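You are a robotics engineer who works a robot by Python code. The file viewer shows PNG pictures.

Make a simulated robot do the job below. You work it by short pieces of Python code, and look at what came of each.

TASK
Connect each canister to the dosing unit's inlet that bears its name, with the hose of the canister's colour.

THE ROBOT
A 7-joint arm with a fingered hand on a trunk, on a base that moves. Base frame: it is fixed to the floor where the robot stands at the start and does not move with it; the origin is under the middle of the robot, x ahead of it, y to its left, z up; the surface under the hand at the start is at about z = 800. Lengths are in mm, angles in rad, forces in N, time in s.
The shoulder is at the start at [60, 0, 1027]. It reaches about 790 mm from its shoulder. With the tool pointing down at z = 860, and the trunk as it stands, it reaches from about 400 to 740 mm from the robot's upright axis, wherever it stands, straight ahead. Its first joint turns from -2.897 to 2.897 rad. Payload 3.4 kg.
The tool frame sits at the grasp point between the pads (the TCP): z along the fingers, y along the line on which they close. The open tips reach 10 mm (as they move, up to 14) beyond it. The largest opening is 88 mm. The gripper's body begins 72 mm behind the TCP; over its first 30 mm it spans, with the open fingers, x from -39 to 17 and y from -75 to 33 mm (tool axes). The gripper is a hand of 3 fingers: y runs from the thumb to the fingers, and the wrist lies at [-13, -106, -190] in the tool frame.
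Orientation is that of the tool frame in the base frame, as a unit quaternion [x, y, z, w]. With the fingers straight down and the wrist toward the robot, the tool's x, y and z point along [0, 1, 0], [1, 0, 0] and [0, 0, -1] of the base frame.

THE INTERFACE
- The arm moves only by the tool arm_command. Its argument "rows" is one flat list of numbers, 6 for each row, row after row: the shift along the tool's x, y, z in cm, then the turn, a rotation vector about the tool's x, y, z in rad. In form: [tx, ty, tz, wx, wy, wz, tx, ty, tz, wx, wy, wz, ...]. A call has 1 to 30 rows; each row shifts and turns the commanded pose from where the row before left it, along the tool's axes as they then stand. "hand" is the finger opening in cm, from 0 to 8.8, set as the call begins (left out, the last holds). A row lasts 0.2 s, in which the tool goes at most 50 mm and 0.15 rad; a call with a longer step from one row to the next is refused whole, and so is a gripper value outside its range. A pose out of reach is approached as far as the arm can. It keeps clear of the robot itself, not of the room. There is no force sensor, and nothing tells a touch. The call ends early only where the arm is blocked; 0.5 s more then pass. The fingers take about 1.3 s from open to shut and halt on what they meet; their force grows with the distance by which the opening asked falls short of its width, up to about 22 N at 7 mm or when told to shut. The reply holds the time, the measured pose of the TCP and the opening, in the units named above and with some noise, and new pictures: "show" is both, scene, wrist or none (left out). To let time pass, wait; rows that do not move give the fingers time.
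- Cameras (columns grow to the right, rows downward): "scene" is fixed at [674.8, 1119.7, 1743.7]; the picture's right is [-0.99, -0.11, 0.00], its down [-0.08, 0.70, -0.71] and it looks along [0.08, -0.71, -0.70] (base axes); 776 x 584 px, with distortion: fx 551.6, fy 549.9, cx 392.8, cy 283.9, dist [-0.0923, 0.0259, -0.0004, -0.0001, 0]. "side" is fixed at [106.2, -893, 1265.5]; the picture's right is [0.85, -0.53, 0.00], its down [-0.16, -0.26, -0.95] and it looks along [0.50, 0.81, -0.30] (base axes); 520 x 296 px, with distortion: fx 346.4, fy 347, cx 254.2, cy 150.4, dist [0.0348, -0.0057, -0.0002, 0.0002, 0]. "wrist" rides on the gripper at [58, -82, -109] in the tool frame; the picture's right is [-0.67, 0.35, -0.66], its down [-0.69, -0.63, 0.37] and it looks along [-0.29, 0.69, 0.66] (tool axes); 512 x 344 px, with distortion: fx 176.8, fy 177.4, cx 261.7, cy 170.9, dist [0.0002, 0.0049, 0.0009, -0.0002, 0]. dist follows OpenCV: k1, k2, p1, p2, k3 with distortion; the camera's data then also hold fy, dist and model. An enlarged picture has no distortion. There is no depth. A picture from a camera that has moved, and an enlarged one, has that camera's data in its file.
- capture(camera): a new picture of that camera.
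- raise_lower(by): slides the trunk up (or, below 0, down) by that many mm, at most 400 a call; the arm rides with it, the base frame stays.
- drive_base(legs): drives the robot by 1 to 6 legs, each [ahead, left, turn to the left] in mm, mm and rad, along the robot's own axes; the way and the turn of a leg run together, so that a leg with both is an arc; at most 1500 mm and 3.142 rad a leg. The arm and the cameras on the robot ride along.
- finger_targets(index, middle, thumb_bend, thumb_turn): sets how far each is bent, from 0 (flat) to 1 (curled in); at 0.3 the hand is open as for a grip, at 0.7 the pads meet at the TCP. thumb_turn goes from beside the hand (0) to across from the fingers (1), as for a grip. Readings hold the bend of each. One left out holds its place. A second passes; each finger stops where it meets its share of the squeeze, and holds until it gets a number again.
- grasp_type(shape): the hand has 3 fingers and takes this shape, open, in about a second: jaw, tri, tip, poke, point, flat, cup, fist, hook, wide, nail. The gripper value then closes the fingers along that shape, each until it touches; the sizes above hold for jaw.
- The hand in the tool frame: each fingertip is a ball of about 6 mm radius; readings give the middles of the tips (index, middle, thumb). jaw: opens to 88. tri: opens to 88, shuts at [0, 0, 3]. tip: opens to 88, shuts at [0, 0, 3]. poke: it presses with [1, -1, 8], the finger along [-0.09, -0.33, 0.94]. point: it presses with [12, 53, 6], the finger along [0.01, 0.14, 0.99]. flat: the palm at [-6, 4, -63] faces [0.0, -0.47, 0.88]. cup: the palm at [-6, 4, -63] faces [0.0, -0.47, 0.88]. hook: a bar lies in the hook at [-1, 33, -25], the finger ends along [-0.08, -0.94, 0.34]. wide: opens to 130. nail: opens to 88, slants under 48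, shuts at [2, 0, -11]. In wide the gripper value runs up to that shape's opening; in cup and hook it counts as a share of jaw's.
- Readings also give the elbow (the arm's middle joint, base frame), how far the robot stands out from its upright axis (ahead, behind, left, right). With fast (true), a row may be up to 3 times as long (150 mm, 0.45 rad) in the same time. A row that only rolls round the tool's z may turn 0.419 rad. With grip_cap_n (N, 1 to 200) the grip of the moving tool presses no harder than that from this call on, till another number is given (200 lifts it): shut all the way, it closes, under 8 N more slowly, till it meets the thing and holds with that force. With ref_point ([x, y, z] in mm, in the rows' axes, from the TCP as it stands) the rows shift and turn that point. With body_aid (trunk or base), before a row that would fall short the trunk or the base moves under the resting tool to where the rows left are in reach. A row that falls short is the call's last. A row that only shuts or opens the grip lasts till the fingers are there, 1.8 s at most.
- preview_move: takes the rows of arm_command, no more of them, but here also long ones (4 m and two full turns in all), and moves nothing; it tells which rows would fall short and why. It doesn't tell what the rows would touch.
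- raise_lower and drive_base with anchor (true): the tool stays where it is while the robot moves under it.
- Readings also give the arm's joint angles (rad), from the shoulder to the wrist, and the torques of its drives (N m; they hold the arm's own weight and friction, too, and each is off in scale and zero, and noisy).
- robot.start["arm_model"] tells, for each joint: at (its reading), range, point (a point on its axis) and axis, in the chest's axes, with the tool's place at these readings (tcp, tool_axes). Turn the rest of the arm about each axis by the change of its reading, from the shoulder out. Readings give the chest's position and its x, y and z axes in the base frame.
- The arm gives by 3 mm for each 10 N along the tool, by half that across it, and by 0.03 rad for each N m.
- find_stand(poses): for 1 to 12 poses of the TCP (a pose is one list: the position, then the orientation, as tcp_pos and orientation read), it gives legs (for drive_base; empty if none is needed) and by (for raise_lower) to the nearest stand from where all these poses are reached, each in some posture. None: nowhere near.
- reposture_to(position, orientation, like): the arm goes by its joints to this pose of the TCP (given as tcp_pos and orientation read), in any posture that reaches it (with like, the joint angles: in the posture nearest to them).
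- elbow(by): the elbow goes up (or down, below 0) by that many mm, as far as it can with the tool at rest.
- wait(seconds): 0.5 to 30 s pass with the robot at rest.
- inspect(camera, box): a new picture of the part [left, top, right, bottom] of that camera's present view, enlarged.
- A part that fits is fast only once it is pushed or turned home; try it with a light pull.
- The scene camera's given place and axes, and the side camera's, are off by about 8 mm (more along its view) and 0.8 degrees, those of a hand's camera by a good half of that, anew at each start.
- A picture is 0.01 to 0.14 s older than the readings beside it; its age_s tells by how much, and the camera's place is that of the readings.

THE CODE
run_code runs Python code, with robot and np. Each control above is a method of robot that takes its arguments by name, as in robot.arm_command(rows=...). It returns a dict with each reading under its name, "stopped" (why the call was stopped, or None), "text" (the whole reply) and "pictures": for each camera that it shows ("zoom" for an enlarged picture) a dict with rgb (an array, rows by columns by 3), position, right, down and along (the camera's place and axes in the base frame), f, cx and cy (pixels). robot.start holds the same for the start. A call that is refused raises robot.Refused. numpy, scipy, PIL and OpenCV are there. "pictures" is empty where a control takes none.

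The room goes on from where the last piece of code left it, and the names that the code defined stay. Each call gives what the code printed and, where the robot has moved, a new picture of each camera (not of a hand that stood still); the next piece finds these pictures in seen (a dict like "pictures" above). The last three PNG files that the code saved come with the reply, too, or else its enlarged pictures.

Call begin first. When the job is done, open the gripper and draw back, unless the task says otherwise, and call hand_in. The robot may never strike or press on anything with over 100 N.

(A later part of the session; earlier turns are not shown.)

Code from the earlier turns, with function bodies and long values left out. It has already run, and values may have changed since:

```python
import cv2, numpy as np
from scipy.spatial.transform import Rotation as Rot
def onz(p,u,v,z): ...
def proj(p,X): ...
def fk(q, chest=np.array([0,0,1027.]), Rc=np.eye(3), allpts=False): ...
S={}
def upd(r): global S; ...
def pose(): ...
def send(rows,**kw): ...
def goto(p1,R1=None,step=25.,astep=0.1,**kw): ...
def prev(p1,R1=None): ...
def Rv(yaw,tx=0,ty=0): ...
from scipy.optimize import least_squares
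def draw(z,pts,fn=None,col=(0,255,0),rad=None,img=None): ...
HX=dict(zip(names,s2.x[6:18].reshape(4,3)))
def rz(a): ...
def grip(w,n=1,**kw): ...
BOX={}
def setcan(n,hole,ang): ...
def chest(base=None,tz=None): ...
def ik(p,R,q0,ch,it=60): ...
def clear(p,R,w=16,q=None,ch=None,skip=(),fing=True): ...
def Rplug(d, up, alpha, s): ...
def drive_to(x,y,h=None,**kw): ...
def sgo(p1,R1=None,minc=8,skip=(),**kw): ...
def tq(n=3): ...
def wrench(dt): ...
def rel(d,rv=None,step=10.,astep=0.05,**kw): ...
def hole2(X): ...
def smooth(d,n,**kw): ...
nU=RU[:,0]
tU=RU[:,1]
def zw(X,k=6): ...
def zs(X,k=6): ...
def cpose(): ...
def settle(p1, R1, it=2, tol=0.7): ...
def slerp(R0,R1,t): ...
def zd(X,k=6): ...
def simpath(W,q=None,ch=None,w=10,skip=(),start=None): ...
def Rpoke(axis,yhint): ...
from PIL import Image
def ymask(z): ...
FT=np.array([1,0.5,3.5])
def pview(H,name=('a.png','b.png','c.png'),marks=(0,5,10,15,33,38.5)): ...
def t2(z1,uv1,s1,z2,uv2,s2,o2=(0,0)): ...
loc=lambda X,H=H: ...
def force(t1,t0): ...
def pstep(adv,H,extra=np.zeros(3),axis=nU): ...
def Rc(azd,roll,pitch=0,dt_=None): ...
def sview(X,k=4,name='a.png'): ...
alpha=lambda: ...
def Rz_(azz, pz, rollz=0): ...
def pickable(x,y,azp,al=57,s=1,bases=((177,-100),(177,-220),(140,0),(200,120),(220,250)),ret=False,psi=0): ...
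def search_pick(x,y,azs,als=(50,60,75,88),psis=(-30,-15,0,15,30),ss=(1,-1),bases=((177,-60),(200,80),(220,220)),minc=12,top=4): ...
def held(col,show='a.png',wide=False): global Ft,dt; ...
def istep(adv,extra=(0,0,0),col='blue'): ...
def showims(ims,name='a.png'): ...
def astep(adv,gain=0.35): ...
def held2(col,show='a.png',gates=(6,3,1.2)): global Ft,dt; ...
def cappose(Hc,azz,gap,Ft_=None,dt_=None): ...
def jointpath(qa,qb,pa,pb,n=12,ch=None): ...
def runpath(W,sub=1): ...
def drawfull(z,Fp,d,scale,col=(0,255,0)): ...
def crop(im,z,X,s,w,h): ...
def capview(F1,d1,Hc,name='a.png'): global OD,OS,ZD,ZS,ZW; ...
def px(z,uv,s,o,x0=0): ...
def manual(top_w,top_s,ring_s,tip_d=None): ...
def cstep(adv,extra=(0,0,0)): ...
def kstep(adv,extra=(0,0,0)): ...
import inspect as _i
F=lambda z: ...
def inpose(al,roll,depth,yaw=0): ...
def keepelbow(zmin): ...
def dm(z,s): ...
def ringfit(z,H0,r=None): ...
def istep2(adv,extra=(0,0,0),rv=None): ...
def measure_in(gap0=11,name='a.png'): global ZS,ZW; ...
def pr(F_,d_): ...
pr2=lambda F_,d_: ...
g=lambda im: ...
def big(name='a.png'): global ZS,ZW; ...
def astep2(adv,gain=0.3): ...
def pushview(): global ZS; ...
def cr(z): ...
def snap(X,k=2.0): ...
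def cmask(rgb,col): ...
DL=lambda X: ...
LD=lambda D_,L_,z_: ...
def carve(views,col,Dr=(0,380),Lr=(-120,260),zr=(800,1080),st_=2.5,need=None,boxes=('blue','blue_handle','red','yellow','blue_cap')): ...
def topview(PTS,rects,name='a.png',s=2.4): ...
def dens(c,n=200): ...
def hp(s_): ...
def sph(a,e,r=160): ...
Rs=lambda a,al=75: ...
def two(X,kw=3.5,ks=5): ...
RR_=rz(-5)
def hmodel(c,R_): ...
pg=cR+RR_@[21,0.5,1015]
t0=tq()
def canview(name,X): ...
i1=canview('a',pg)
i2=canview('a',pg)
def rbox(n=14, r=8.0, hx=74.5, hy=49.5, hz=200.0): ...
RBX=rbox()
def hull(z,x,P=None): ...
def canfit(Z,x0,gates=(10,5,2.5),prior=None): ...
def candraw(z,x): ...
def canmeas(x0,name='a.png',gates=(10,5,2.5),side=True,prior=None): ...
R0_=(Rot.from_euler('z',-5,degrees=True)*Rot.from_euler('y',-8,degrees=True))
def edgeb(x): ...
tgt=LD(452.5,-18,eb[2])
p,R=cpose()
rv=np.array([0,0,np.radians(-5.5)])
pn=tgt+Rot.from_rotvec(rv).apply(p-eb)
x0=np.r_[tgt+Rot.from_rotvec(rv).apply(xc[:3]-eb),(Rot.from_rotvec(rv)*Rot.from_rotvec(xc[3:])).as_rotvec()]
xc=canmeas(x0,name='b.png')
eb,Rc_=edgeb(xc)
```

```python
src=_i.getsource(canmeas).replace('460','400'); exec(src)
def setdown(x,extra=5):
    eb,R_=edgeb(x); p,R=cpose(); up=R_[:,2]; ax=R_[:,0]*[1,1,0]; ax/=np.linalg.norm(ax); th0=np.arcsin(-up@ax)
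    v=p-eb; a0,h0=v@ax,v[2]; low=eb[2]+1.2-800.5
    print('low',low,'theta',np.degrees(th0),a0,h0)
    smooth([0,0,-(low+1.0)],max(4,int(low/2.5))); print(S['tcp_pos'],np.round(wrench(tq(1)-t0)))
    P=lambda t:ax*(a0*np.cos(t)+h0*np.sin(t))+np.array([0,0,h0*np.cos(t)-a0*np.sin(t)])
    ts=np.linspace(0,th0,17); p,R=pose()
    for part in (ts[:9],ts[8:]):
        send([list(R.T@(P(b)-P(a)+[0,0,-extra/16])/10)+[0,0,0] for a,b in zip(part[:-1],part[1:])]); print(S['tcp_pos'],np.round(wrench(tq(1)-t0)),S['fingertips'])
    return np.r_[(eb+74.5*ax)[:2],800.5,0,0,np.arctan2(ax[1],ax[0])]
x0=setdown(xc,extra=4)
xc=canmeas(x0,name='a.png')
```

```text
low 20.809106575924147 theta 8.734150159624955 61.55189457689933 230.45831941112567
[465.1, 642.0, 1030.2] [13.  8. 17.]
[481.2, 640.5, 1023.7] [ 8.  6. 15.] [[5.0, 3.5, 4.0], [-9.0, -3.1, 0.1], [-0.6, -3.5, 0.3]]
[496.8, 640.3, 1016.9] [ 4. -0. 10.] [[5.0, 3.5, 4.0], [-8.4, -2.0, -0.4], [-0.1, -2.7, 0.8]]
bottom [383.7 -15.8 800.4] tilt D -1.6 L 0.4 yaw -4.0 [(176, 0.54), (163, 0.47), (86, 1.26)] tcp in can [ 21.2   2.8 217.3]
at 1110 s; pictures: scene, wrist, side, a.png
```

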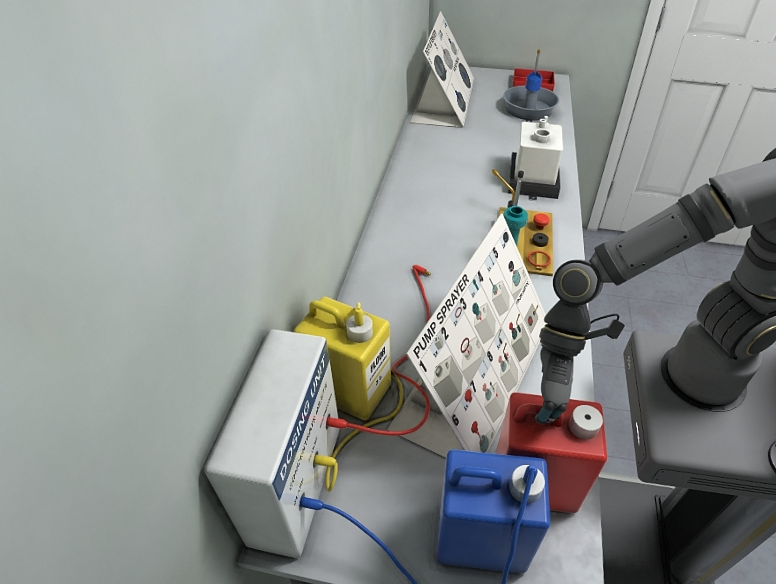

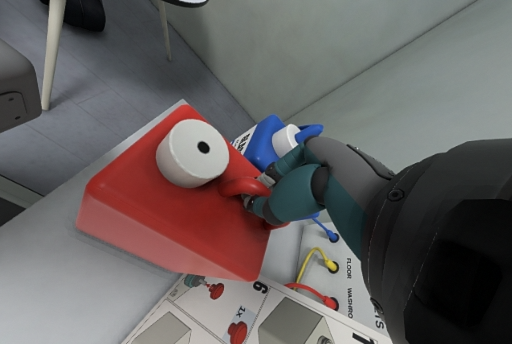

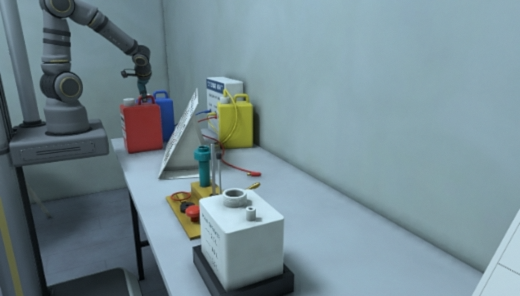

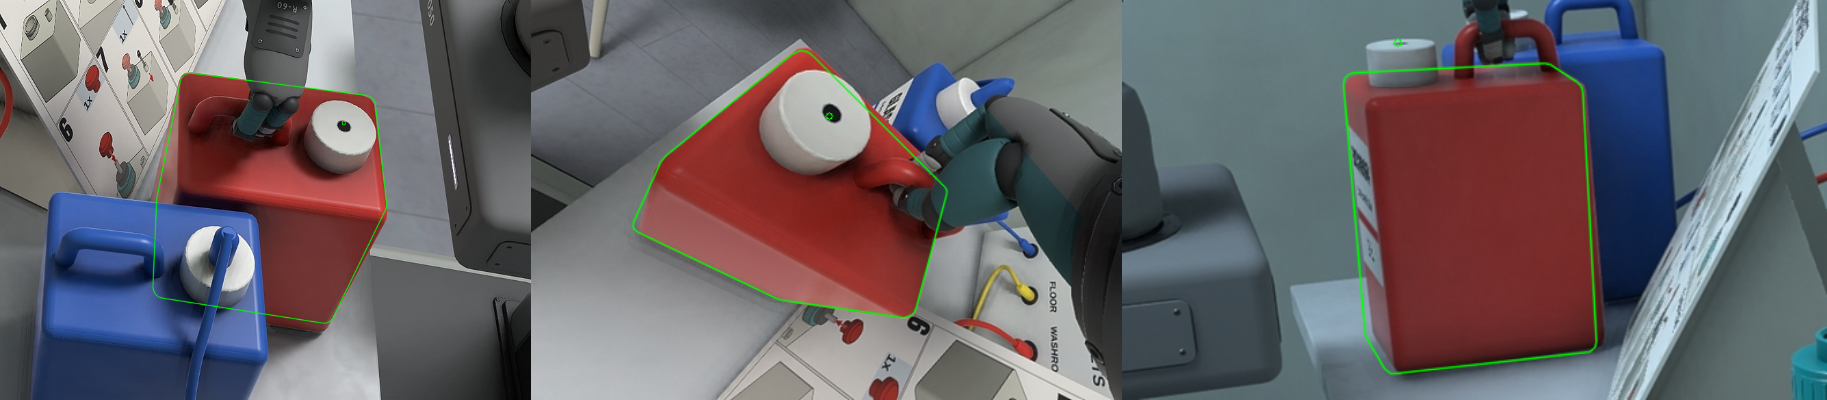

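```python
rel([0,0,-4],step=1.5); print(np.round(wrench(tq(1)-t0)))
grip(44,n=2); rel([0,0,25],step=8); rel([0,0,110],step=25)
Xh,rr,zw_,ew=hole2(np.array([435,645,1025.])); print(Xh,rr)
HX['red']=np.array([Xh[0],Xh[1],1026.1]); setcan('red',Xh,-4.5)
xc=canmeas(np.r_[BOX['red'][0][:2],800.5,0,0,np.radians(-4.5)],name='a.png',prior=lambda x:[x[3]*3000,x[4]*3000,(x[2]-800.5)*10])
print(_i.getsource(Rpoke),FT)
```

```text
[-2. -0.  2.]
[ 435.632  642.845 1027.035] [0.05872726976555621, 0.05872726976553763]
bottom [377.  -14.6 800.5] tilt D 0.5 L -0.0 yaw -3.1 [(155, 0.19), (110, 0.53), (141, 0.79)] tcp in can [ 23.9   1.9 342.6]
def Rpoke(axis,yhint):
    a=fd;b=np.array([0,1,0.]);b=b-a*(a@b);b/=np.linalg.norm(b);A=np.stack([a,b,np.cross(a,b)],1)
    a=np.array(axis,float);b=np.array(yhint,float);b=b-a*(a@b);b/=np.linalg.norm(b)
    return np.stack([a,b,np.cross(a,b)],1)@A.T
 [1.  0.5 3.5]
at 1118 s; pictures: scene, wrist, side, a.png
```

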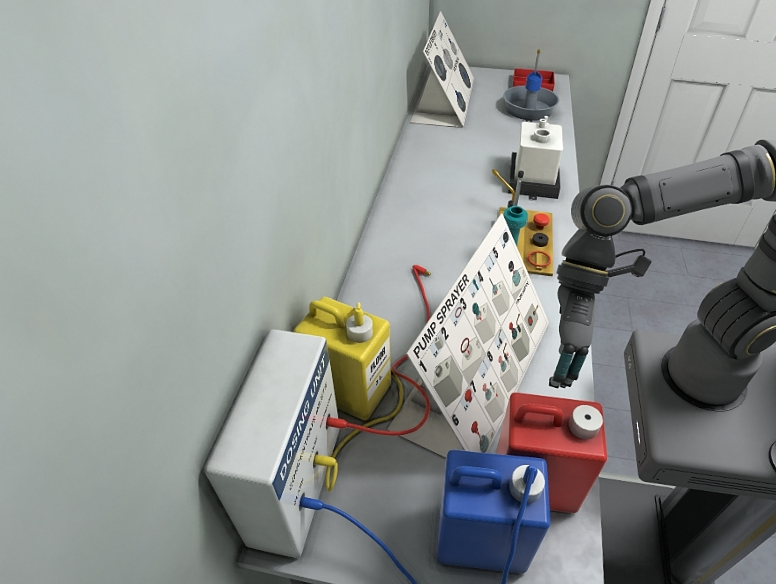

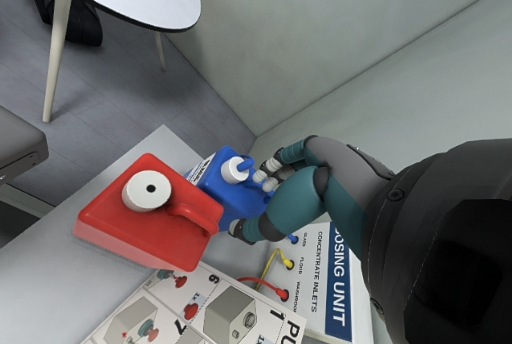

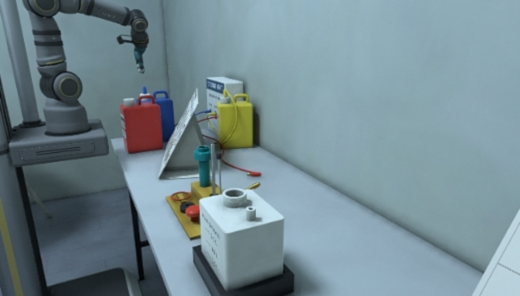

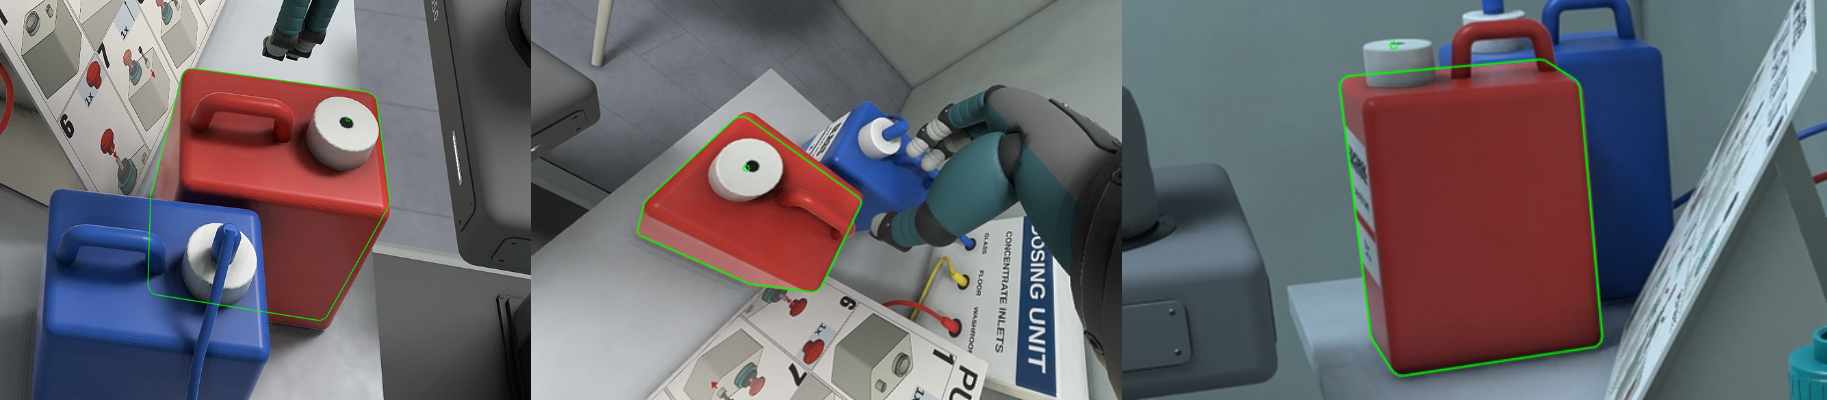

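```python
bx=BOX['blue'][1][:,0]; by=BOX['blue'][1][:,1]; fc=BOX['blue'][0]+75*bx; print(fc)
for base in [(127,495),(180,510)]:
  ch=chest((base[0],base[1],-0.085),1113.)
  for al in (102,108):
    for roll in (0,-15,-30):
        Rb_=Rplug(bx,np.array([0,0,1.])*np.cos(np.radians(roll))+by*np.sin(np.radians(roll)),al,1)
        pb_=fc-3*by+14*bx; pb_[2]=872
        q,e=ik(pb_,Rb_,[-0.9,0.9,-0.6,1.3,0,1.3,2.2],ch)
        print(base,al,roll,round(e,3),np.round(q,2),clear(pb_,Rb_,w=0,q=q,ch=ch,fing=False),np.round(fk(q,*ch,allpts=True)[2][5]))
```

```text
[648.552 750.757 900.   ]
(127, 495) 102 0 0.162 [-0.83  1.41 -0.44  0.5   0.03  1.77  2.06] [(-15, 'bplug', 'fore0.6'), (-10, 'blue', 'h3'), (6, 'blue_handle', 'fore0.8')] [ 648.  823. 1065.]
(127, 495) 102 -15 0.06 [-0.74  1.37 -0.37  0.5   0.13  1.64  1.99] [(-9, 'blue', 'h3'), (-1, 'blue_handle', 'h3'), (10, 'bplug', 'fore0.6')] [ 672.  789. 1083.]
(127, 495) 102 -30 0.0 [-0.65  1.28 -0.29  0.65  0.24  1.45  1.87] [(-9, 'blue', 'h3'), (0, 'blue_handle', 'h3'), (40, 'bplug', 'fore0.6')] [ 689.  744. 1088.]
(127, 495) 108 0 0.201 [-0.8   1.41 -0.42  0.5   0.05  1.81  1.99] [(-13, 'bplug', 'fore0.6'), (1, 'blue_handle', 'fore0.8'), (3, 'blue', 'h3')] [ 654.  815. 1063.]
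(127, 495) 108 -15 0.114 [-0.72  1.37 -0.36  0.5   0.14  1.7   1.92] [(3, 'blue', 'h3'), (7, 'blue_handle', 'fore0.9'), (13, 'bplug', 'fore0.6')] [ 677.  781. 1080.]
(127, 495) 108 -30 0.024 [-0.56  1.56 -0.26  0.12  0.25  1.75  1.86] [(-10, 'red_handle', 'fore0.3'), (3, 'blue', 'h3'), (3, 'red_cap', 'fore0.1')] [ 702.  742. 1085.]
(180, 510) 102 0 0.001 [-0.84  1.44 -0.43  0.45  0.01  1.81  2.1 ] [(-11, 'bplug', 'fore0.4'), (-10, 'blue', 'h3'), (8, 'blue_handle', 'fore0.5')] [ 692.  853. 1060.]
(180, 510) 102 -15 0.0 [-0.85  1.14 -0.38  0.95  0.11  1.44  2.  ] [(-9, 'blue', 'h3'), (-1, 'blue_handle', 'h3'), (34, 'bplug', 'fore0.5')] [ 691.  800. 1081.]
(180, 510) 102 -30 0.0 [-0.76  0.98 -0.31  1.21  0.23  1.2   1.84] [(-9, 'blue', 'h3'), (0, 'blue_handle', 'h3'), (58, 'bplug', 'fore0.6')] [ 689.  744. 1088.]
(180, 510) 108 0 0.052 [-0.83  1.42 -0.4   0.5   0.02  1.84  2.03] [(-7, 'bplug', 'fore0.4'), (3, 'blue', 'h3'), (7, 'blue_handle', 'fore0.6')] [ 697.  842. 1059.]
(180, 510) 108 -15 0.001 [-0.78  1.25 -0.35  0.76  0.12  1.6   1.94] [(3, 'blue', 'h3'), (12, 'blue_handle', 'h3'), (29, 'bplug', 'fore0.5')] [ 710.  801. 1078.]
(180, 510) 108 -30 0.0 [-0.71  1.06 -0.28  1.06  0.24  1.34  1.78] [(3, 'blue', 'h3'), (12, 'blue_handle', 'h3'), (62, 'bplug', 'fore0.5')] [ 709.  746. 1085.]
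at 1118 s; pictures: none, as the robot has not moved
```

```python
drive_to(183,510,-0.09); 
Rb_=Rplug(bx,np.array([0,0,1.])*np.cos(np.radians(-32))+by*np.sin(np.radians(-32)),112,1)
pb_=fc-3*by+20*bx; pb_[2]=878
W_=[(np.array([640,700,1200.]),Rv(-30)),(np.array([700,725,1130.]),Rv(-75,0,0)),(pb_+[45,-10,190],slerp(Rv(-85),Rb_,0.5)),(pb_+[35,-8,95],Rb_),(pb_+[10,0,20],Rb_),(pb_,Rb_),(pb_-30*bx,Rb_)]
simpath(W_,w=0)
```

```text
base [183.3, 509.6, -0.094] tcp [555.2, 648.6, 1144.6]
[ 640.  700. 1200.] [-0.19  0.17  0.65  1.47 -0.73  1.37  1.34] elbow [ 311.  533. 1365.] (103, 'red_handle', 'f2') 0.0
[ 700.  725. 1130.] [-0.58  0.88  0.47  0.63 -0.97  1.95  1.91] elbow [ 430.  623. 1254.] (100, 'blue_handle', 'f1') 0.0
[ 713.  737. 1068.] [-0.45  1.02  0.61  0.56 -0.77  1.94  2.03] elbow [ 458.  606. 1224.] (64, 'blue_handle', 'f1') 0.108
[703. 739. 973.] [-0.32  1.27  0.81  0.46 -0.7   1.86  1.94] elbow [ 486.  588. 1167.] (39, 'blue', 'f1') 0.113
[678. 747. 898.] [-0.2   1.25  0.81  0.86 -0.69  1.59  2.08] elbow [ 493.  558. 1173.] (14, 'blue', 'f1') 0.001
[668. 747. 878.] [-0.18  1.25  0.81  0.95 -0.69  1.52  2.11] elbow [ 494.  551. 1173.] (4, 'blue', 'f1') 0.0
[638. 748. 878.] [-0.11  1.15  0.83  1.18 -0.68  1.43  2.19] elbow [ 490.  535. 1197.] (-26, 'blue', 'f1') 0.0
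at 1119 s; pictures: scene, wrist, side
```

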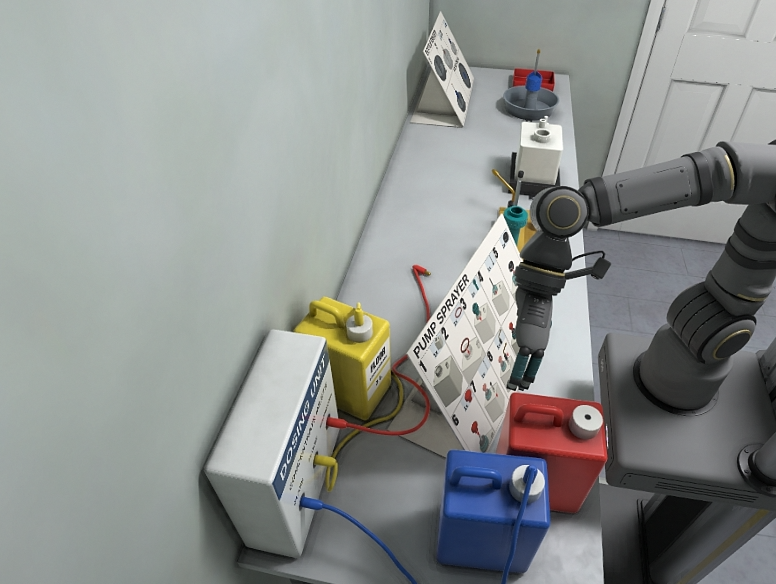

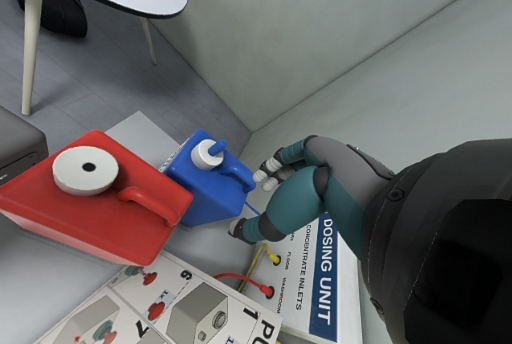

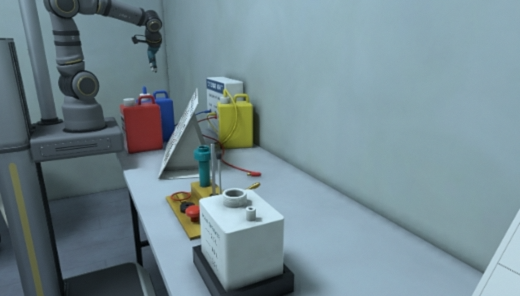

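```python
Rq=lambda al,roll=-32:Rplug(bx,np.array([0,0,1.])*np.cos(np.radians(roll))+by*np.sin(np.radians(roll)),al,1)
W_=[(np.array([640,690,1190.]),Rv(-20)),(np.array([700,735,1120.]),Rq(78)),(np.array([705,742,1010.]),Rq(88)),(np.array([697,746,930.]),Rq(100)),(pb_+[8,0,8],Rq(109)),(pb_,Rq(112)),(pb_-30*bx,Rq(112))]
simpath(W_,w=0)
```

```text
[ 640.  690. 1190.] [-0.17  0.06  0.57  1.6  -0.61  1.17  1.14] elbow [ 286.  528. 1371.] (102, 'red_handle', 'f2') 0.0
[ 700.  735. 1120.] [-0.29  0.51  0.47  1.19 -0.41  1.41  2.36] elbow [ 391.  551. 1324.] (85, 'blue_handle', 'f1') 0.0
[ 705.  742. 1010.] [-0.28  0.73  0.47  1.2  -0.41  1.31  2.28] elbow [ 433.  557. 1286.] (36, 'blue', 'f7') 0.0
[697. 746. 930.] [-0.29  0.98  0.47  1.06 -0.41  1.36  2.13] elbow [ 468.  567. 1232.] (29, 'blue', 'h1') 0.0
[676. 747. 886.] [-0.31  1.12  0.48  0.98 -0.4   1.42  2.03] elbow [ 481.  573. 1199.] (12, 'blue', 'f1') 0.0
[668. 747. 878.] [-0.31  1.15  0.49  0.95 -0.4   1.45  1.99] elbow [ 483.  575. 1191.] (4, 'blue', 'f1') 0.0
[638. 748. 878.] [-0.28  1.04  0.5   1.18 -0.38  1.35  2.05] elbow [ 475.  565. 1219.] (-26, 'blue', 'f1') 0.0
at 1119 s; pictures: none, as the robot has not moved
```

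```python
sgo(*W_[0],minc=30,step=20); grip(0,n=2,grip_cap_n=15)
for w in W_[1:4]: sgo(*w,minc=20,step=15)
sgo(*W_[4],minc=8,step=8); print(S['joint angles'],S['fingertips'])
t0=tq(2); bref=zs([600,750,920],k=3.2)
Image.fromarray(bref['rgb']).save('a.png')
```

```text
path clearance (101, 'bplug', 'f0', np.float64(0.08)) ik 0.0001 [-0.16  0.06  0.58  1.6  -0.61  1.17  1.14]
path clearance (85, 'blue_handle', 'f1', np.float64(1.0)) ik 0.0 [-0.3   0.51  0.46  1.19 -0.4   1.41  2.37]
path clearance (36, 'blue', 'f7', np.float64(1.0)) ik 0.0003 [-0.31  0.72  0.43  1.21 -0.38  1.3   2.27]
path clearance (29, 'blue', 'h1', np.float64(0.92)) ik 0.0004 [-0.33  0.96  0.41  1.06 -0.36  1.35  2.11]
path clearance (12, 'blue', 'f1', np.float64(1.0)) ik 0.0001 [-0.32  1.11  0.45  0.99 -0.37  1.4   2.02]
[-0.328, 1.107, 0.435, 0.983, -0.361, 1.403, 2.016] [[5.2, 0.6, 3.1], [-7.7, 0.5, 1.8], [-0.7, -2.9, 1.1]]
at 1137 s; pictures: scene, wrist, side, a.png
```

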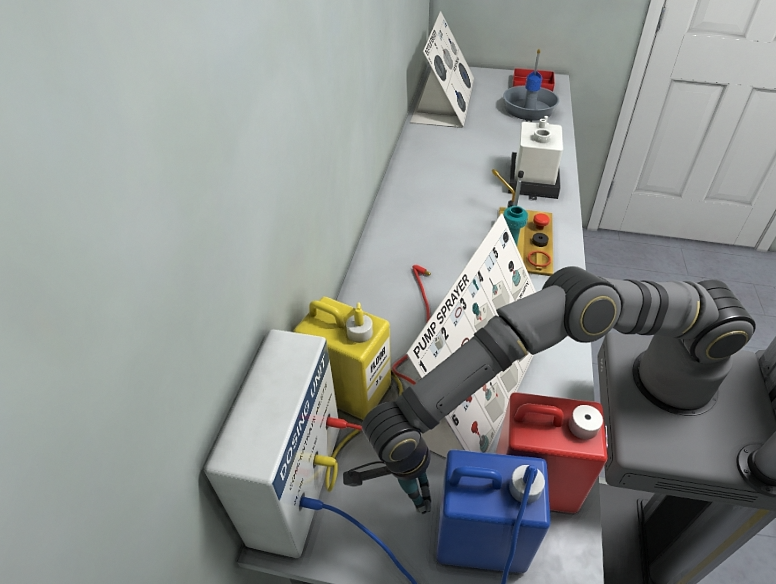

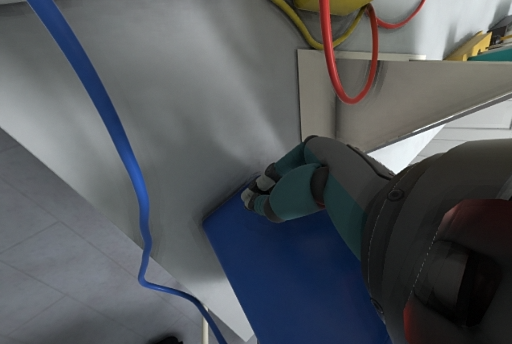

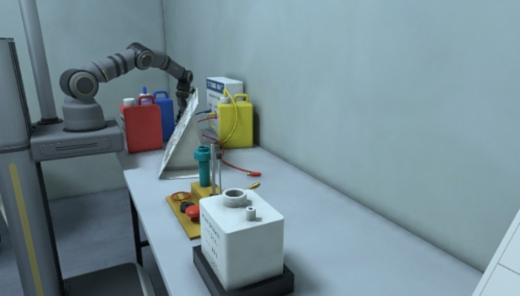

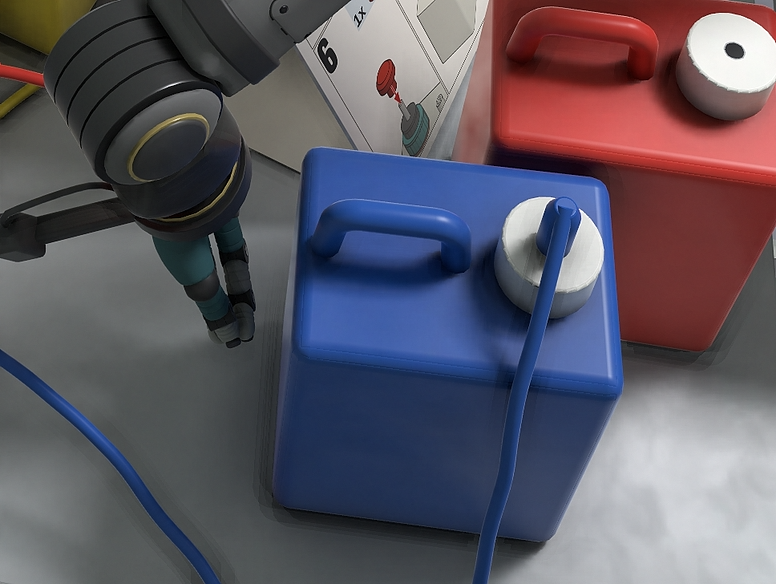

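```python
goto(pb_,Rq(112),step=4)
def bshift():
    z=zs([600,750,920],k=3.2); out=[]
    for (u,v),zz_ in (((565,275),1026.),((292,500),803.),((545,532),803.),((303,350),998.)):
        g0=cv2.cvtColor(bref['rgb'],cv2.COLOR_RGB2GRAY); g1=cv2.cvtColor(z['rgb'],cv2.COLOR_RGB2GRAY); r_=26 if zz_<1020 else 50
        t=g0[v-r_:v+r_,u-r_:u+r_]; w=g1[v-r_-15:min(584,v+r_+22),u-r_-10:u+r_+65]; m=cv2.matchTemplate(w,t,cv2.TM_CCOEFF_NORMED); _,sc_,_,l=cv2.minMaxLoc(m)
        out.append((np.round((onz(z,u+l[0]-10,v+l[1]-15,zz_)-onz(z,u,v,zz_))[:2],1).tolist(),round(sc_,2)))
    print('   shifts',out); return z['rgb']
for i in range(3):
    rel(-6*bx,step=1.5); print(S['tcp_pos'],np.round(force(tq(1),t0)[0],1),S['fingertips']); im=bshift()
Image.fromarray(im).save('a.png')
```

```text
[663.1, 747.3, 878.4] [-0.1  0.1 -0.2] [[5.2, 0.6, 3.1], [-7.7, 0.5, 1.8], [-0.7, -2.9, 1.1]]
   shifts [([0.0, 0.0], 1.0), ([0.0, 0.0], 0.99), ([0.0, 0.0], 1.0), ([0.0, 0.0], 0.9)]
[658.2, 746.9, 878.3] [-10.4  -0.8   2.6] [[5.2, 0.6, 3.1], [-7.7, 0.5, 1.8], [-0.7, -2.9, 1.1]]
   shifts [([-1.8, -0.2], 1.0), ([-1.6, -0.2], 0.98), ([-1.5, 0.3], 1.0), ([-1.8, -0.2], 0.86)]
[654.9, 748.0, 877.5] [-10.   -0.8   1.8] [[5.2, 0.6, 3.1], [-7.7, 0.5, 1.8], [-0.7, -2.9, 1.1]]
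   shifts [([-7.1, 0.2], 0.99), ([-6.9, -0.2], 0.96), ([-7.3, 0.2], 1.0), ([-7.2, 0.1], 0.85)]
at 1143 s; pictures: scene, wrist, side, a.png
```

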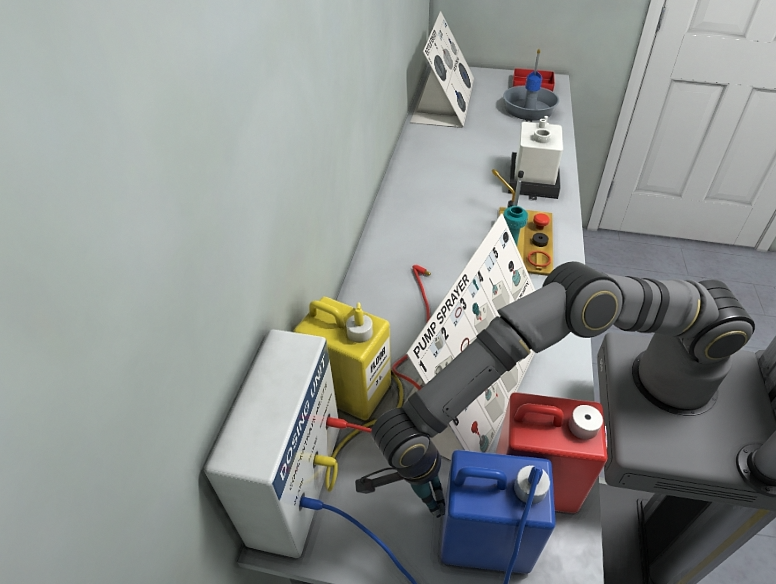

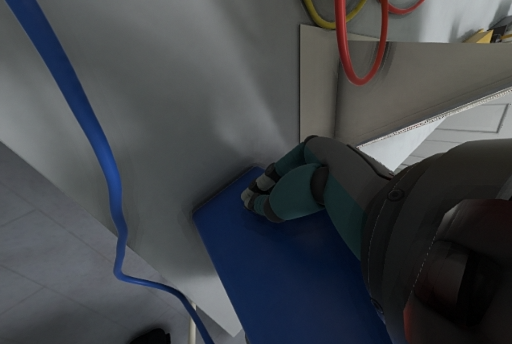

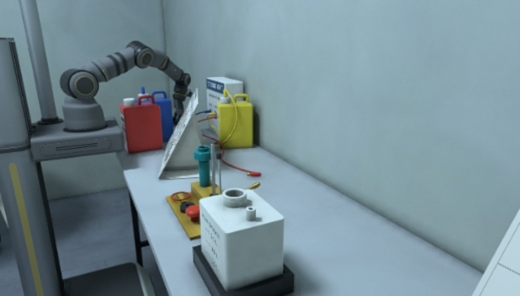

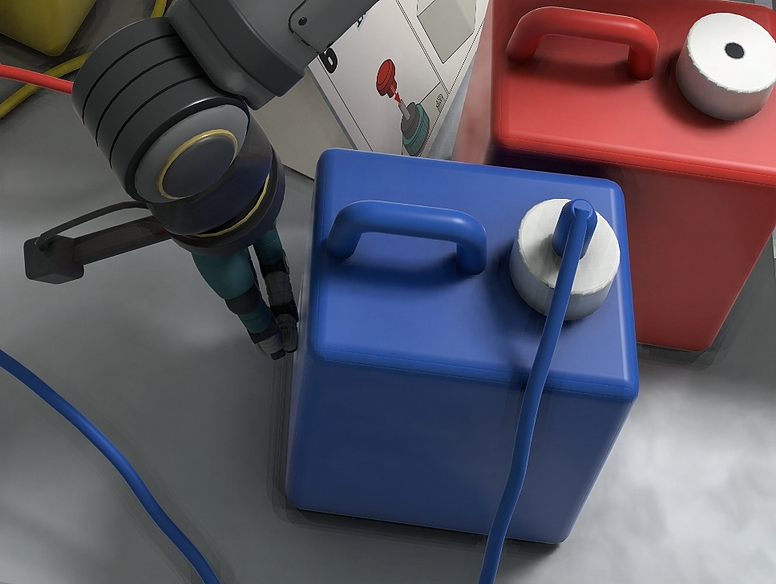

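```python
for i in range(2):
    rel(-9*bx,step=1.5); print(S['tcp_pos'],np.round(force(S['joint torques'],t0)[0],1)); im=bshift()
rel(18*bx,step=4); im=bshift()
Image.fromarray(im).save('a.png')
```

```text
[643.6, 747.7, 877.8] [-10.7  -1.5   3.1]
   shifts [([-16.7, 1.0], 0.98), ([-16.5, 0.3], 0.95), ([-17.1, 0.6], 0.99), ([-16.7, 0.5], 0.88)]
[634.8, 747.6, 877.2] [-12.8  -1.6   2.9]
   shifts [([-25.5, 1.0], 0.98), ([-25.6, 1.3], 0.95), ([-25.9, 1.2], 0.99), ([-25.2, 1.4], 0.88)]
   shifts [([-25.5, 1.0], 0.98), ([-25.6, 1.3], 0.95), ([-25.9, 1.2], 0.99), ([-24.8, 1.0], 0.89)]
at 1148 s; pictures: scene, wrist, side, a.png
```

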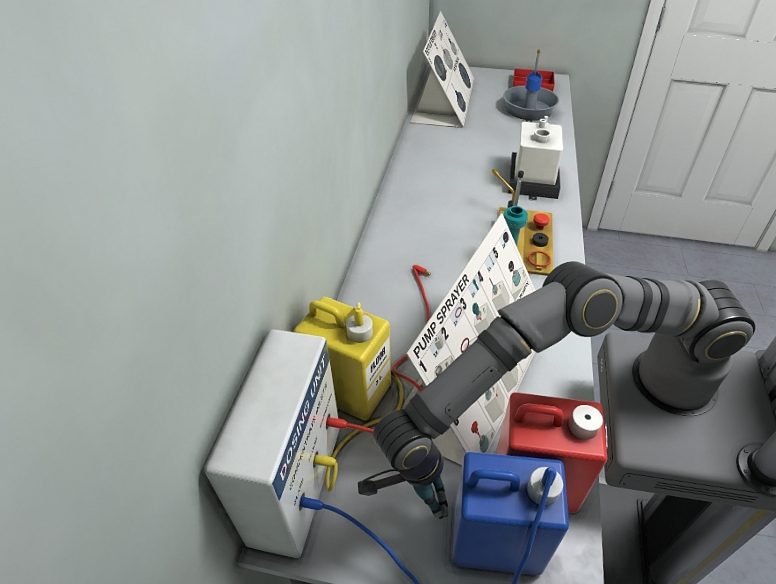

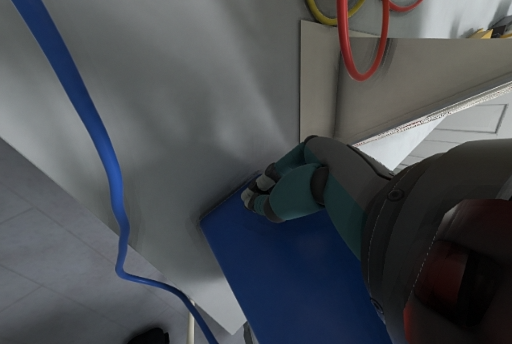

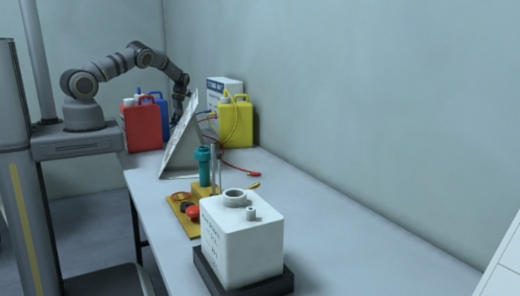

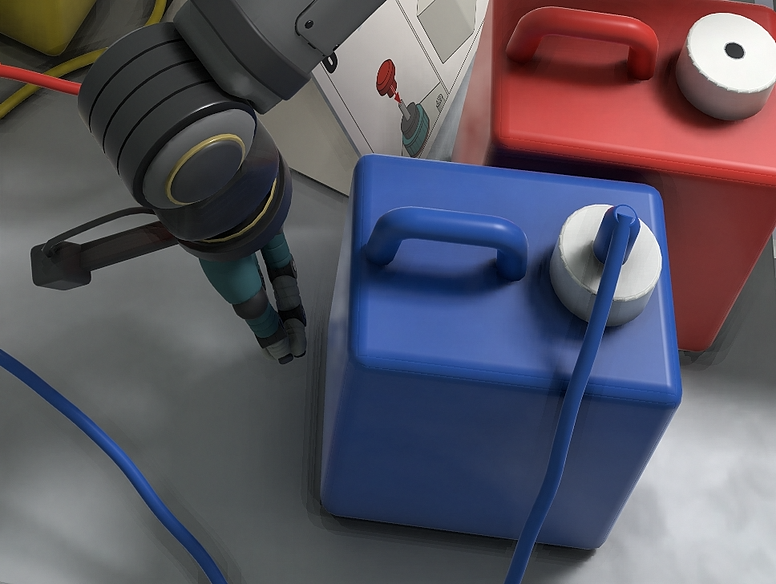

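```python
HX['blue']=HX['blue']+[-25.6,1.1,0]; setcan('blue',HX['blue'],-1.2); BOX['bplug']=(BOX['bplug'][0]+[-25.6,1.1,0],BOX['bplug'][1],BOX['bplug'][2])
sgo(np.array([680,746,930.]),Rq(100),minc=0,step=10)
sgo(np.array([690,742,1010.]),Rq(88),minc=20,step=15); sgo(np.array([690,735,1120.]),Rq(78),minc=20,step=20); sgo(np.array([640,690,1190.]),Rv(-20),minc=30,step=20)
grip(44,n=2,grip_cap_n=200)
RR_=rz(-3.5); cR=np.array([HX['red'][0],HX['red'][1],0])+RR_@[41,0,0]
Rg=Rplug(rz(-6)[:,0],[0,0,1],82,-1); pg=cR+RR_@[19.5,0.5,1015]
sgo(np.array([590,680,1200.]),Rg,minc=30,step=20); print(S['joint angles'])
drive_to(130,495,-0.09)
sgo(pg+[0,0,140],Rg,minc=30,step=20); sgo(pg+[0,0,55],Rg,minc=15,step=12); print(S['joint angles'])
settle(pg+[0,0,55],Rg)
ZW=zw(pg+[5,0,10],k=2.2); ZS=zs(pg+[0,0,15],k=6)
hm=hmodel(cR+[0,0,800.5],RR_)
Image.fromarray(np.hstack([cv2.resize(draw(ZW,hm+[HX['red']]),(869,584)),draw(ZS,hm+[HX['red']])])).save('a.png')
```

```text
path clearance (13, 'blue', 'f1', np.float64(0.08)) ik 0.0003 [-0.29  0.9   0.45  1.2  -0.37  1.29  2.15]
path clearance (39, 'blue', 'h1', np.float64(0.08)) ik 0.0003 [-0.29  0.66  0.43  1.31 -0.37  1.26  2.29]
path clearance (49, 'blue', 'f7', np.float64(0.08)) ik 0.0005 [-0.32  0.45  0.42  1.27 -0.36  1.38  2.36]
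path clearance (95, 'blue_handle', 'f1', np.float64(0.08)) ik 0.0 [-0.19  0.06  0.55  1.6  -0.61  1.17  1.14]
path clearance (150, 'bplug', 'f0', np.float64(1.0)) ik 0.0001 [-0.36 -0.07 -0.04  1.7   0.6   1.22 -1.42]
[-0.342, -0.052, -0.033, 1.689, 0.611, 1.222, -1.435]
base [132.6, 496.7, -0.093] tcp [538.8, 667.6, 1199.4]
path clearance (109, 'red_handle', 'f0', np.float64(1.0)) ik 0.0002 [-0.32 -0.23 -0.06  2.01  0.64  1.13 -1.56]
path clearance (28, 'red_handle', 'f2', np.float64(1.0)) ik 0.0005 [-0.34 -0.16 -0.08  2.22  0.75  0.91 -1.77]
[-0.339, -0.155, -0.082, 2.217, 0.745, 0.909, -1.768]
at 1169 s; pictures: scene, wrist, side, a.png
```

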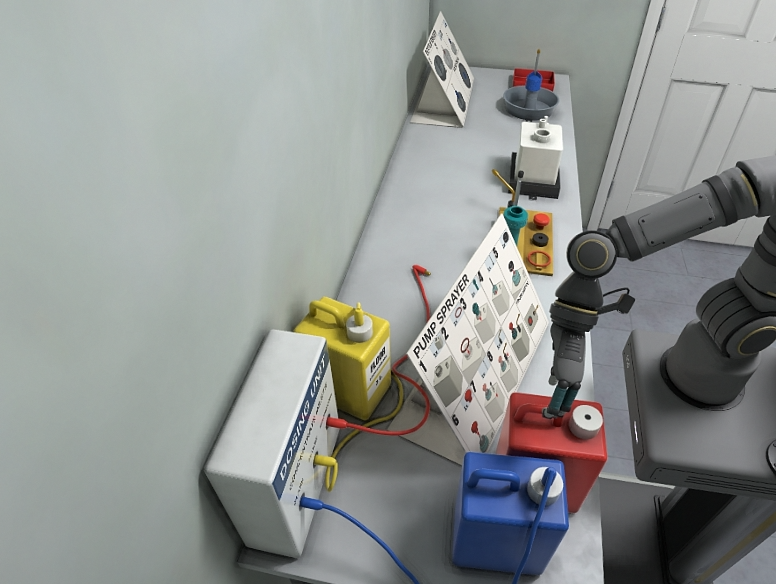

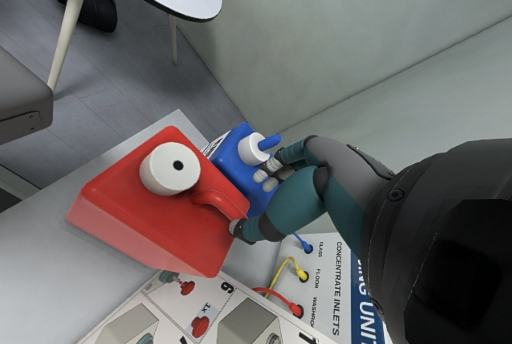

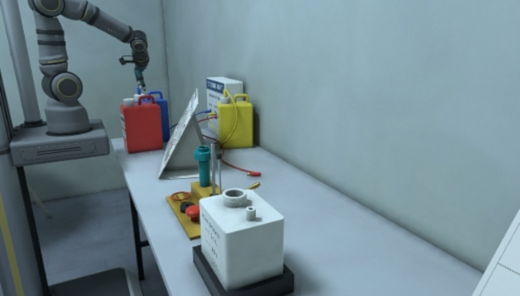

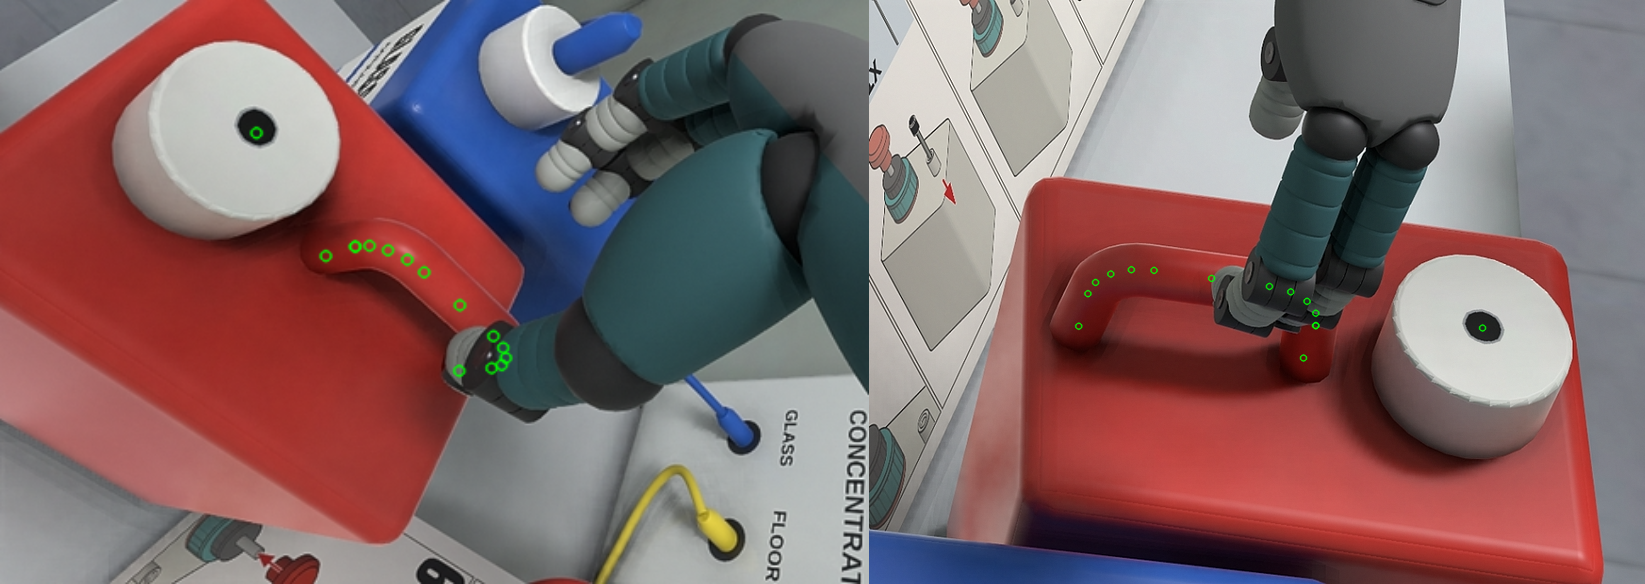

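```python
goto(pg+[0,0,14],Rg,step=10); settle(pg+[0,0,12],Rg); pc,_=cpose(); rel(pg-pc,step=4); print(cpose()[0]-pg)
t0=tq()
grip(0,grip_cap_n=200); grip(0,n=3); print(S['width'],S['fingertips'],S['bend'])
i1=canview('a',pg)
rel([-2.5,0,9],step=2); print(S['tcp_pos'],S['fingertips'])
rel([-9,0,7],rv=[0,0,-0.03],step=2); print(S['tcp_pos'],S['fingertips'])
rel([-12,-1,6],rv=[0,0,-0.03],step=2); rel([-4,0,12],step=2); upd(robot.wait(seconds=1.5)); print(S['tcp_pos'],S['fingertips'],wrench(tq(1)-t0))
i2=canview('a',pose()[0]); Image.fromarray(np.vstack([i1,i2])).save('b.png')
p,R=cpose(); R0_=(Rot.from_euler('z',-3,degrees=True)*Rot.from_euler('y',-8,degrees=True)); x0=np.r_[p-R0_.apply([19.5,2,216.5]),R0_.as_rotvec()]
xc=canmeas(x0)
```

```text
[-2.116 -0.282 -0.908]
0.0 [[4.6, 2.2, 3.4], [-9.1, -3.1, 1.3], [0.0, -1.6, 1.1]] [0.71, 0.73, 0.7, 1.0]
[494.7, 639.7, 1017.9] [[6.3, 3.1, 3.0], [-9.4, -1.8, 1.5], [0.9, -2.2, 0.9]]
[485.9, 639.9, 1030.3] [[6.3, 3.1, 3.0], [-8.7, -2.2, 1.5], [0.8, -3.1, 1.5]]
[469.4, 638.8, 1049.5] [[6.3, 3.1, 3.0], [-8.7, -2.2, 1.5], [0.8, -3.1, 1.5]] [14.865  7.756 20.737]
bottom [376.  -19.4 830.2] tilt D 7.5 L 0.6 yaw -2.7 [(183, 0.19), (158, 0.39), (139, 0.98)] tcp in can [ 19.    1.8 218. ]
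at 1188 s; pictures: scene, wrist, side, b.png, a.png
```

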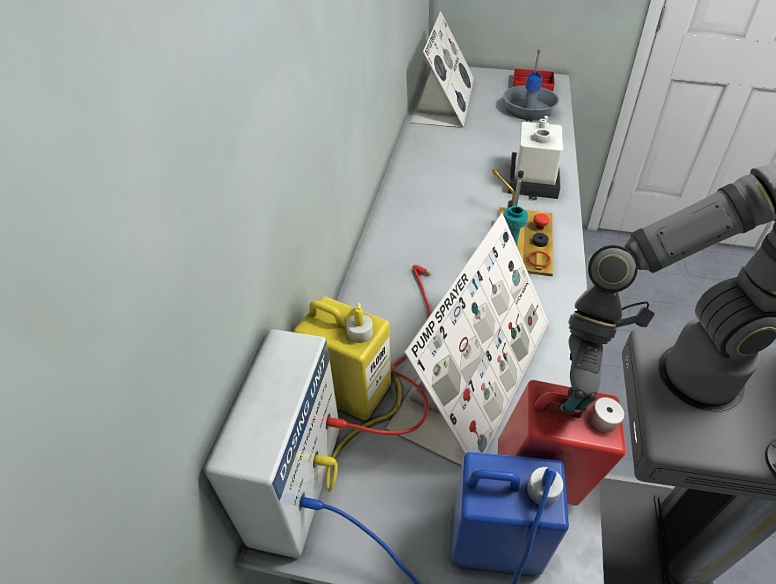

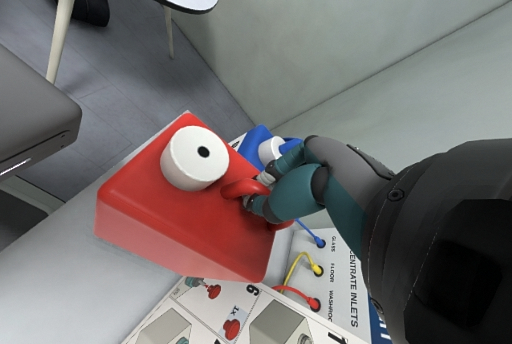

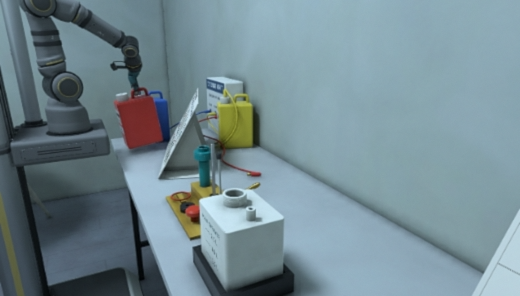

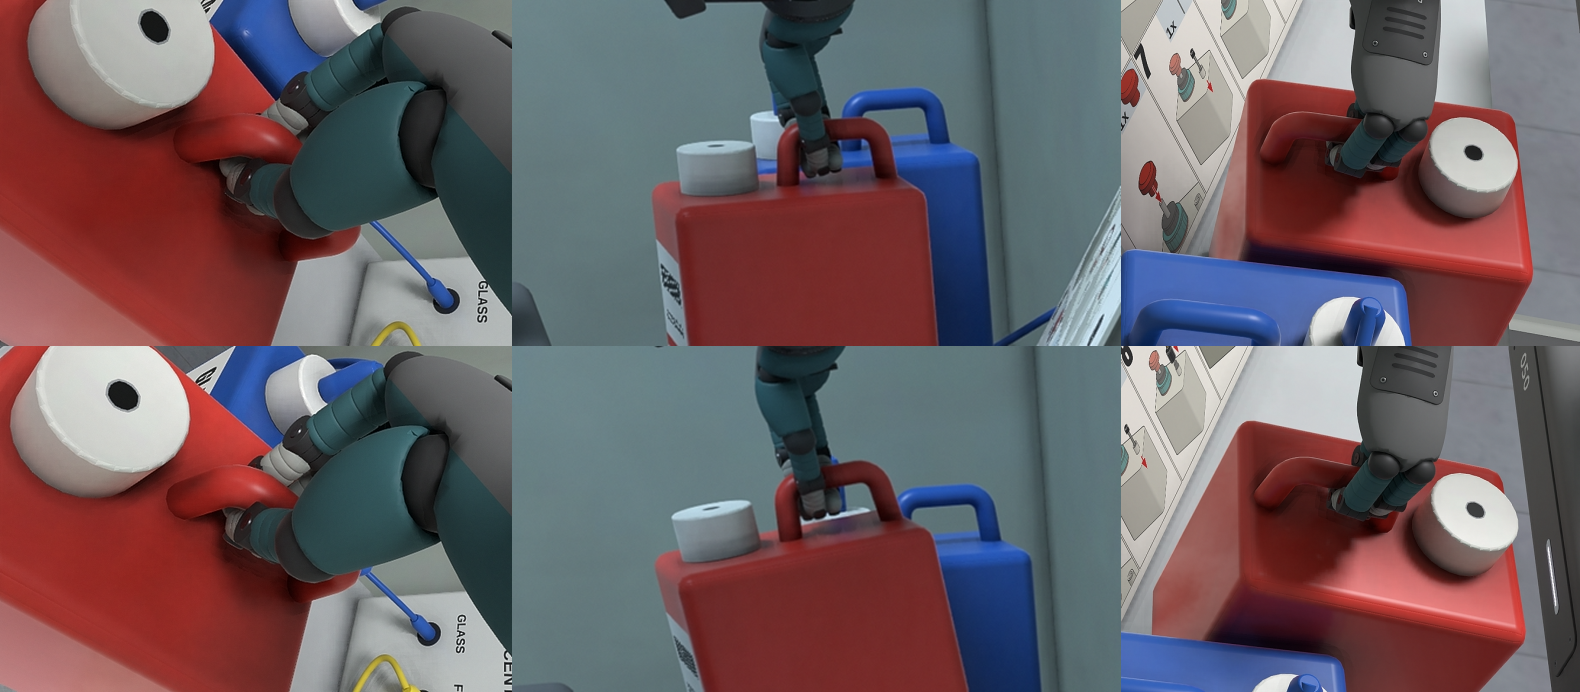

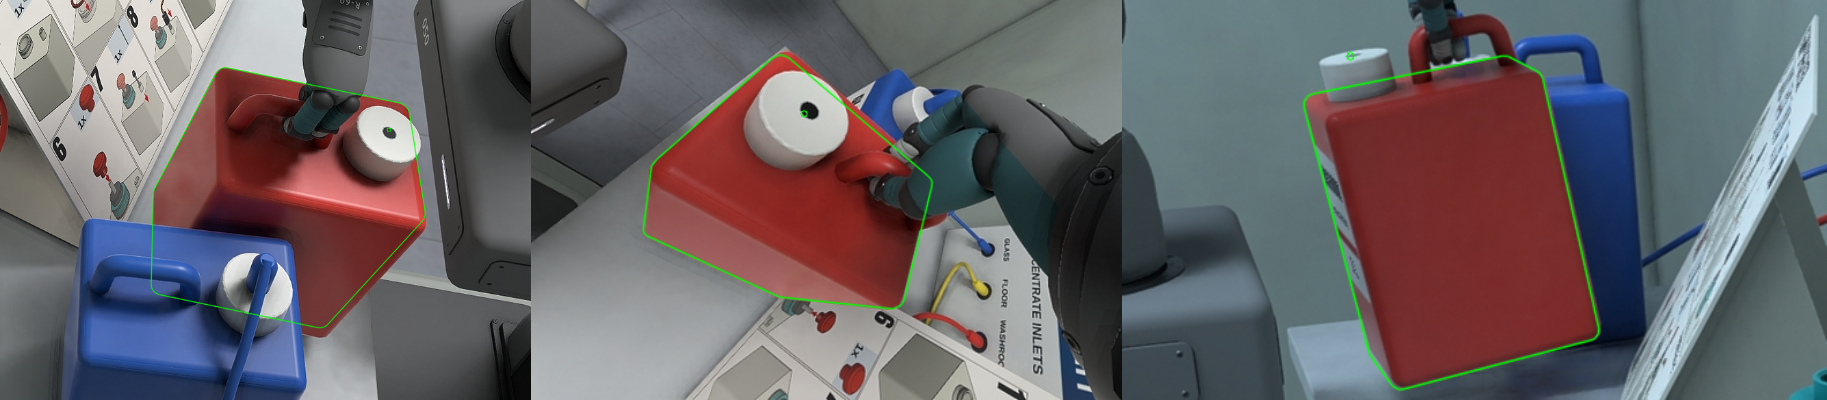

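```python
p,R=cpose(); xin=np.r_[R.T@(xc[:3]-p),(Rot.from_matrix(R.T)*Rot.from_rotvec(xc[3:])).as_rotvec()]
def canpred():
    p,R=cpose(); return np.r_[p+R@xin[:3],(Rot.from_matrix(R)*Rot.from_rotvec(xin[3:])).as_rotvec()]
smooth([0,-5,105],18); print(S['tcp_pos'],S['fingertips'])
smooth([0,0,112],18); print(S['tcp_pos'],S['fingertips'])
p,R=pose(); tg=np.array([595,666,p[2]]); print(prev(tg)[:80]); smooth(tg-p,24); print(S['tcp_pos'],S['fingertips'],S['joint angles'])
drive_to(258,492,-0.09,anchor=True); print(S['fingertips'],S['joint angles'])
upd(robot.wait(seconds=1)); xc=canmeas(canpred())
```

```text
[469.0, 634.9, 1153.4] [[6.3, 3.1, 3.0], [-8.7, -2.2, 1.5], [0.8, -3.1, 1.5]]
[467.4, 633.2, 1266.8] [[6.3, 3.1, 3.0], [-9.4, -0.8, 2.0], [0.8, -3.1, 1.5]]
every row is in reach
fingertips at the last pose, as now bent (base frame): [[5
[596.6, 665.4, 1266.4] [[6.3, 3.1, 3.0], [-9.4, -0.8, 2.0], [1.1, -4.3, 0.7]] [-0.298, 0.188, -0.017, 1.182, 0.557, 1.422, -1.25]
base [255.0, 490.0, -0.092] tcp [596.9, 663.7, 1265.9]
[[6.3, 3.1, 3.0], [-9.4, -0.8, 2.0], [1.1, -4.3, 0.7]] [-0.337, -0.288, 0.037, 1.695, 0.541, 1.344, -1.189]
bottom [ 247.1   28.9 1046.9] tilt D 8.9 L -3.2 yaw -1.4 [(343, 0.47), (92, 0.89), (161, 0.64)] tcp in can [ 20.5   4.6 219.8]
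at 1205 s; pictures: scene, wrist, side, a.png
```

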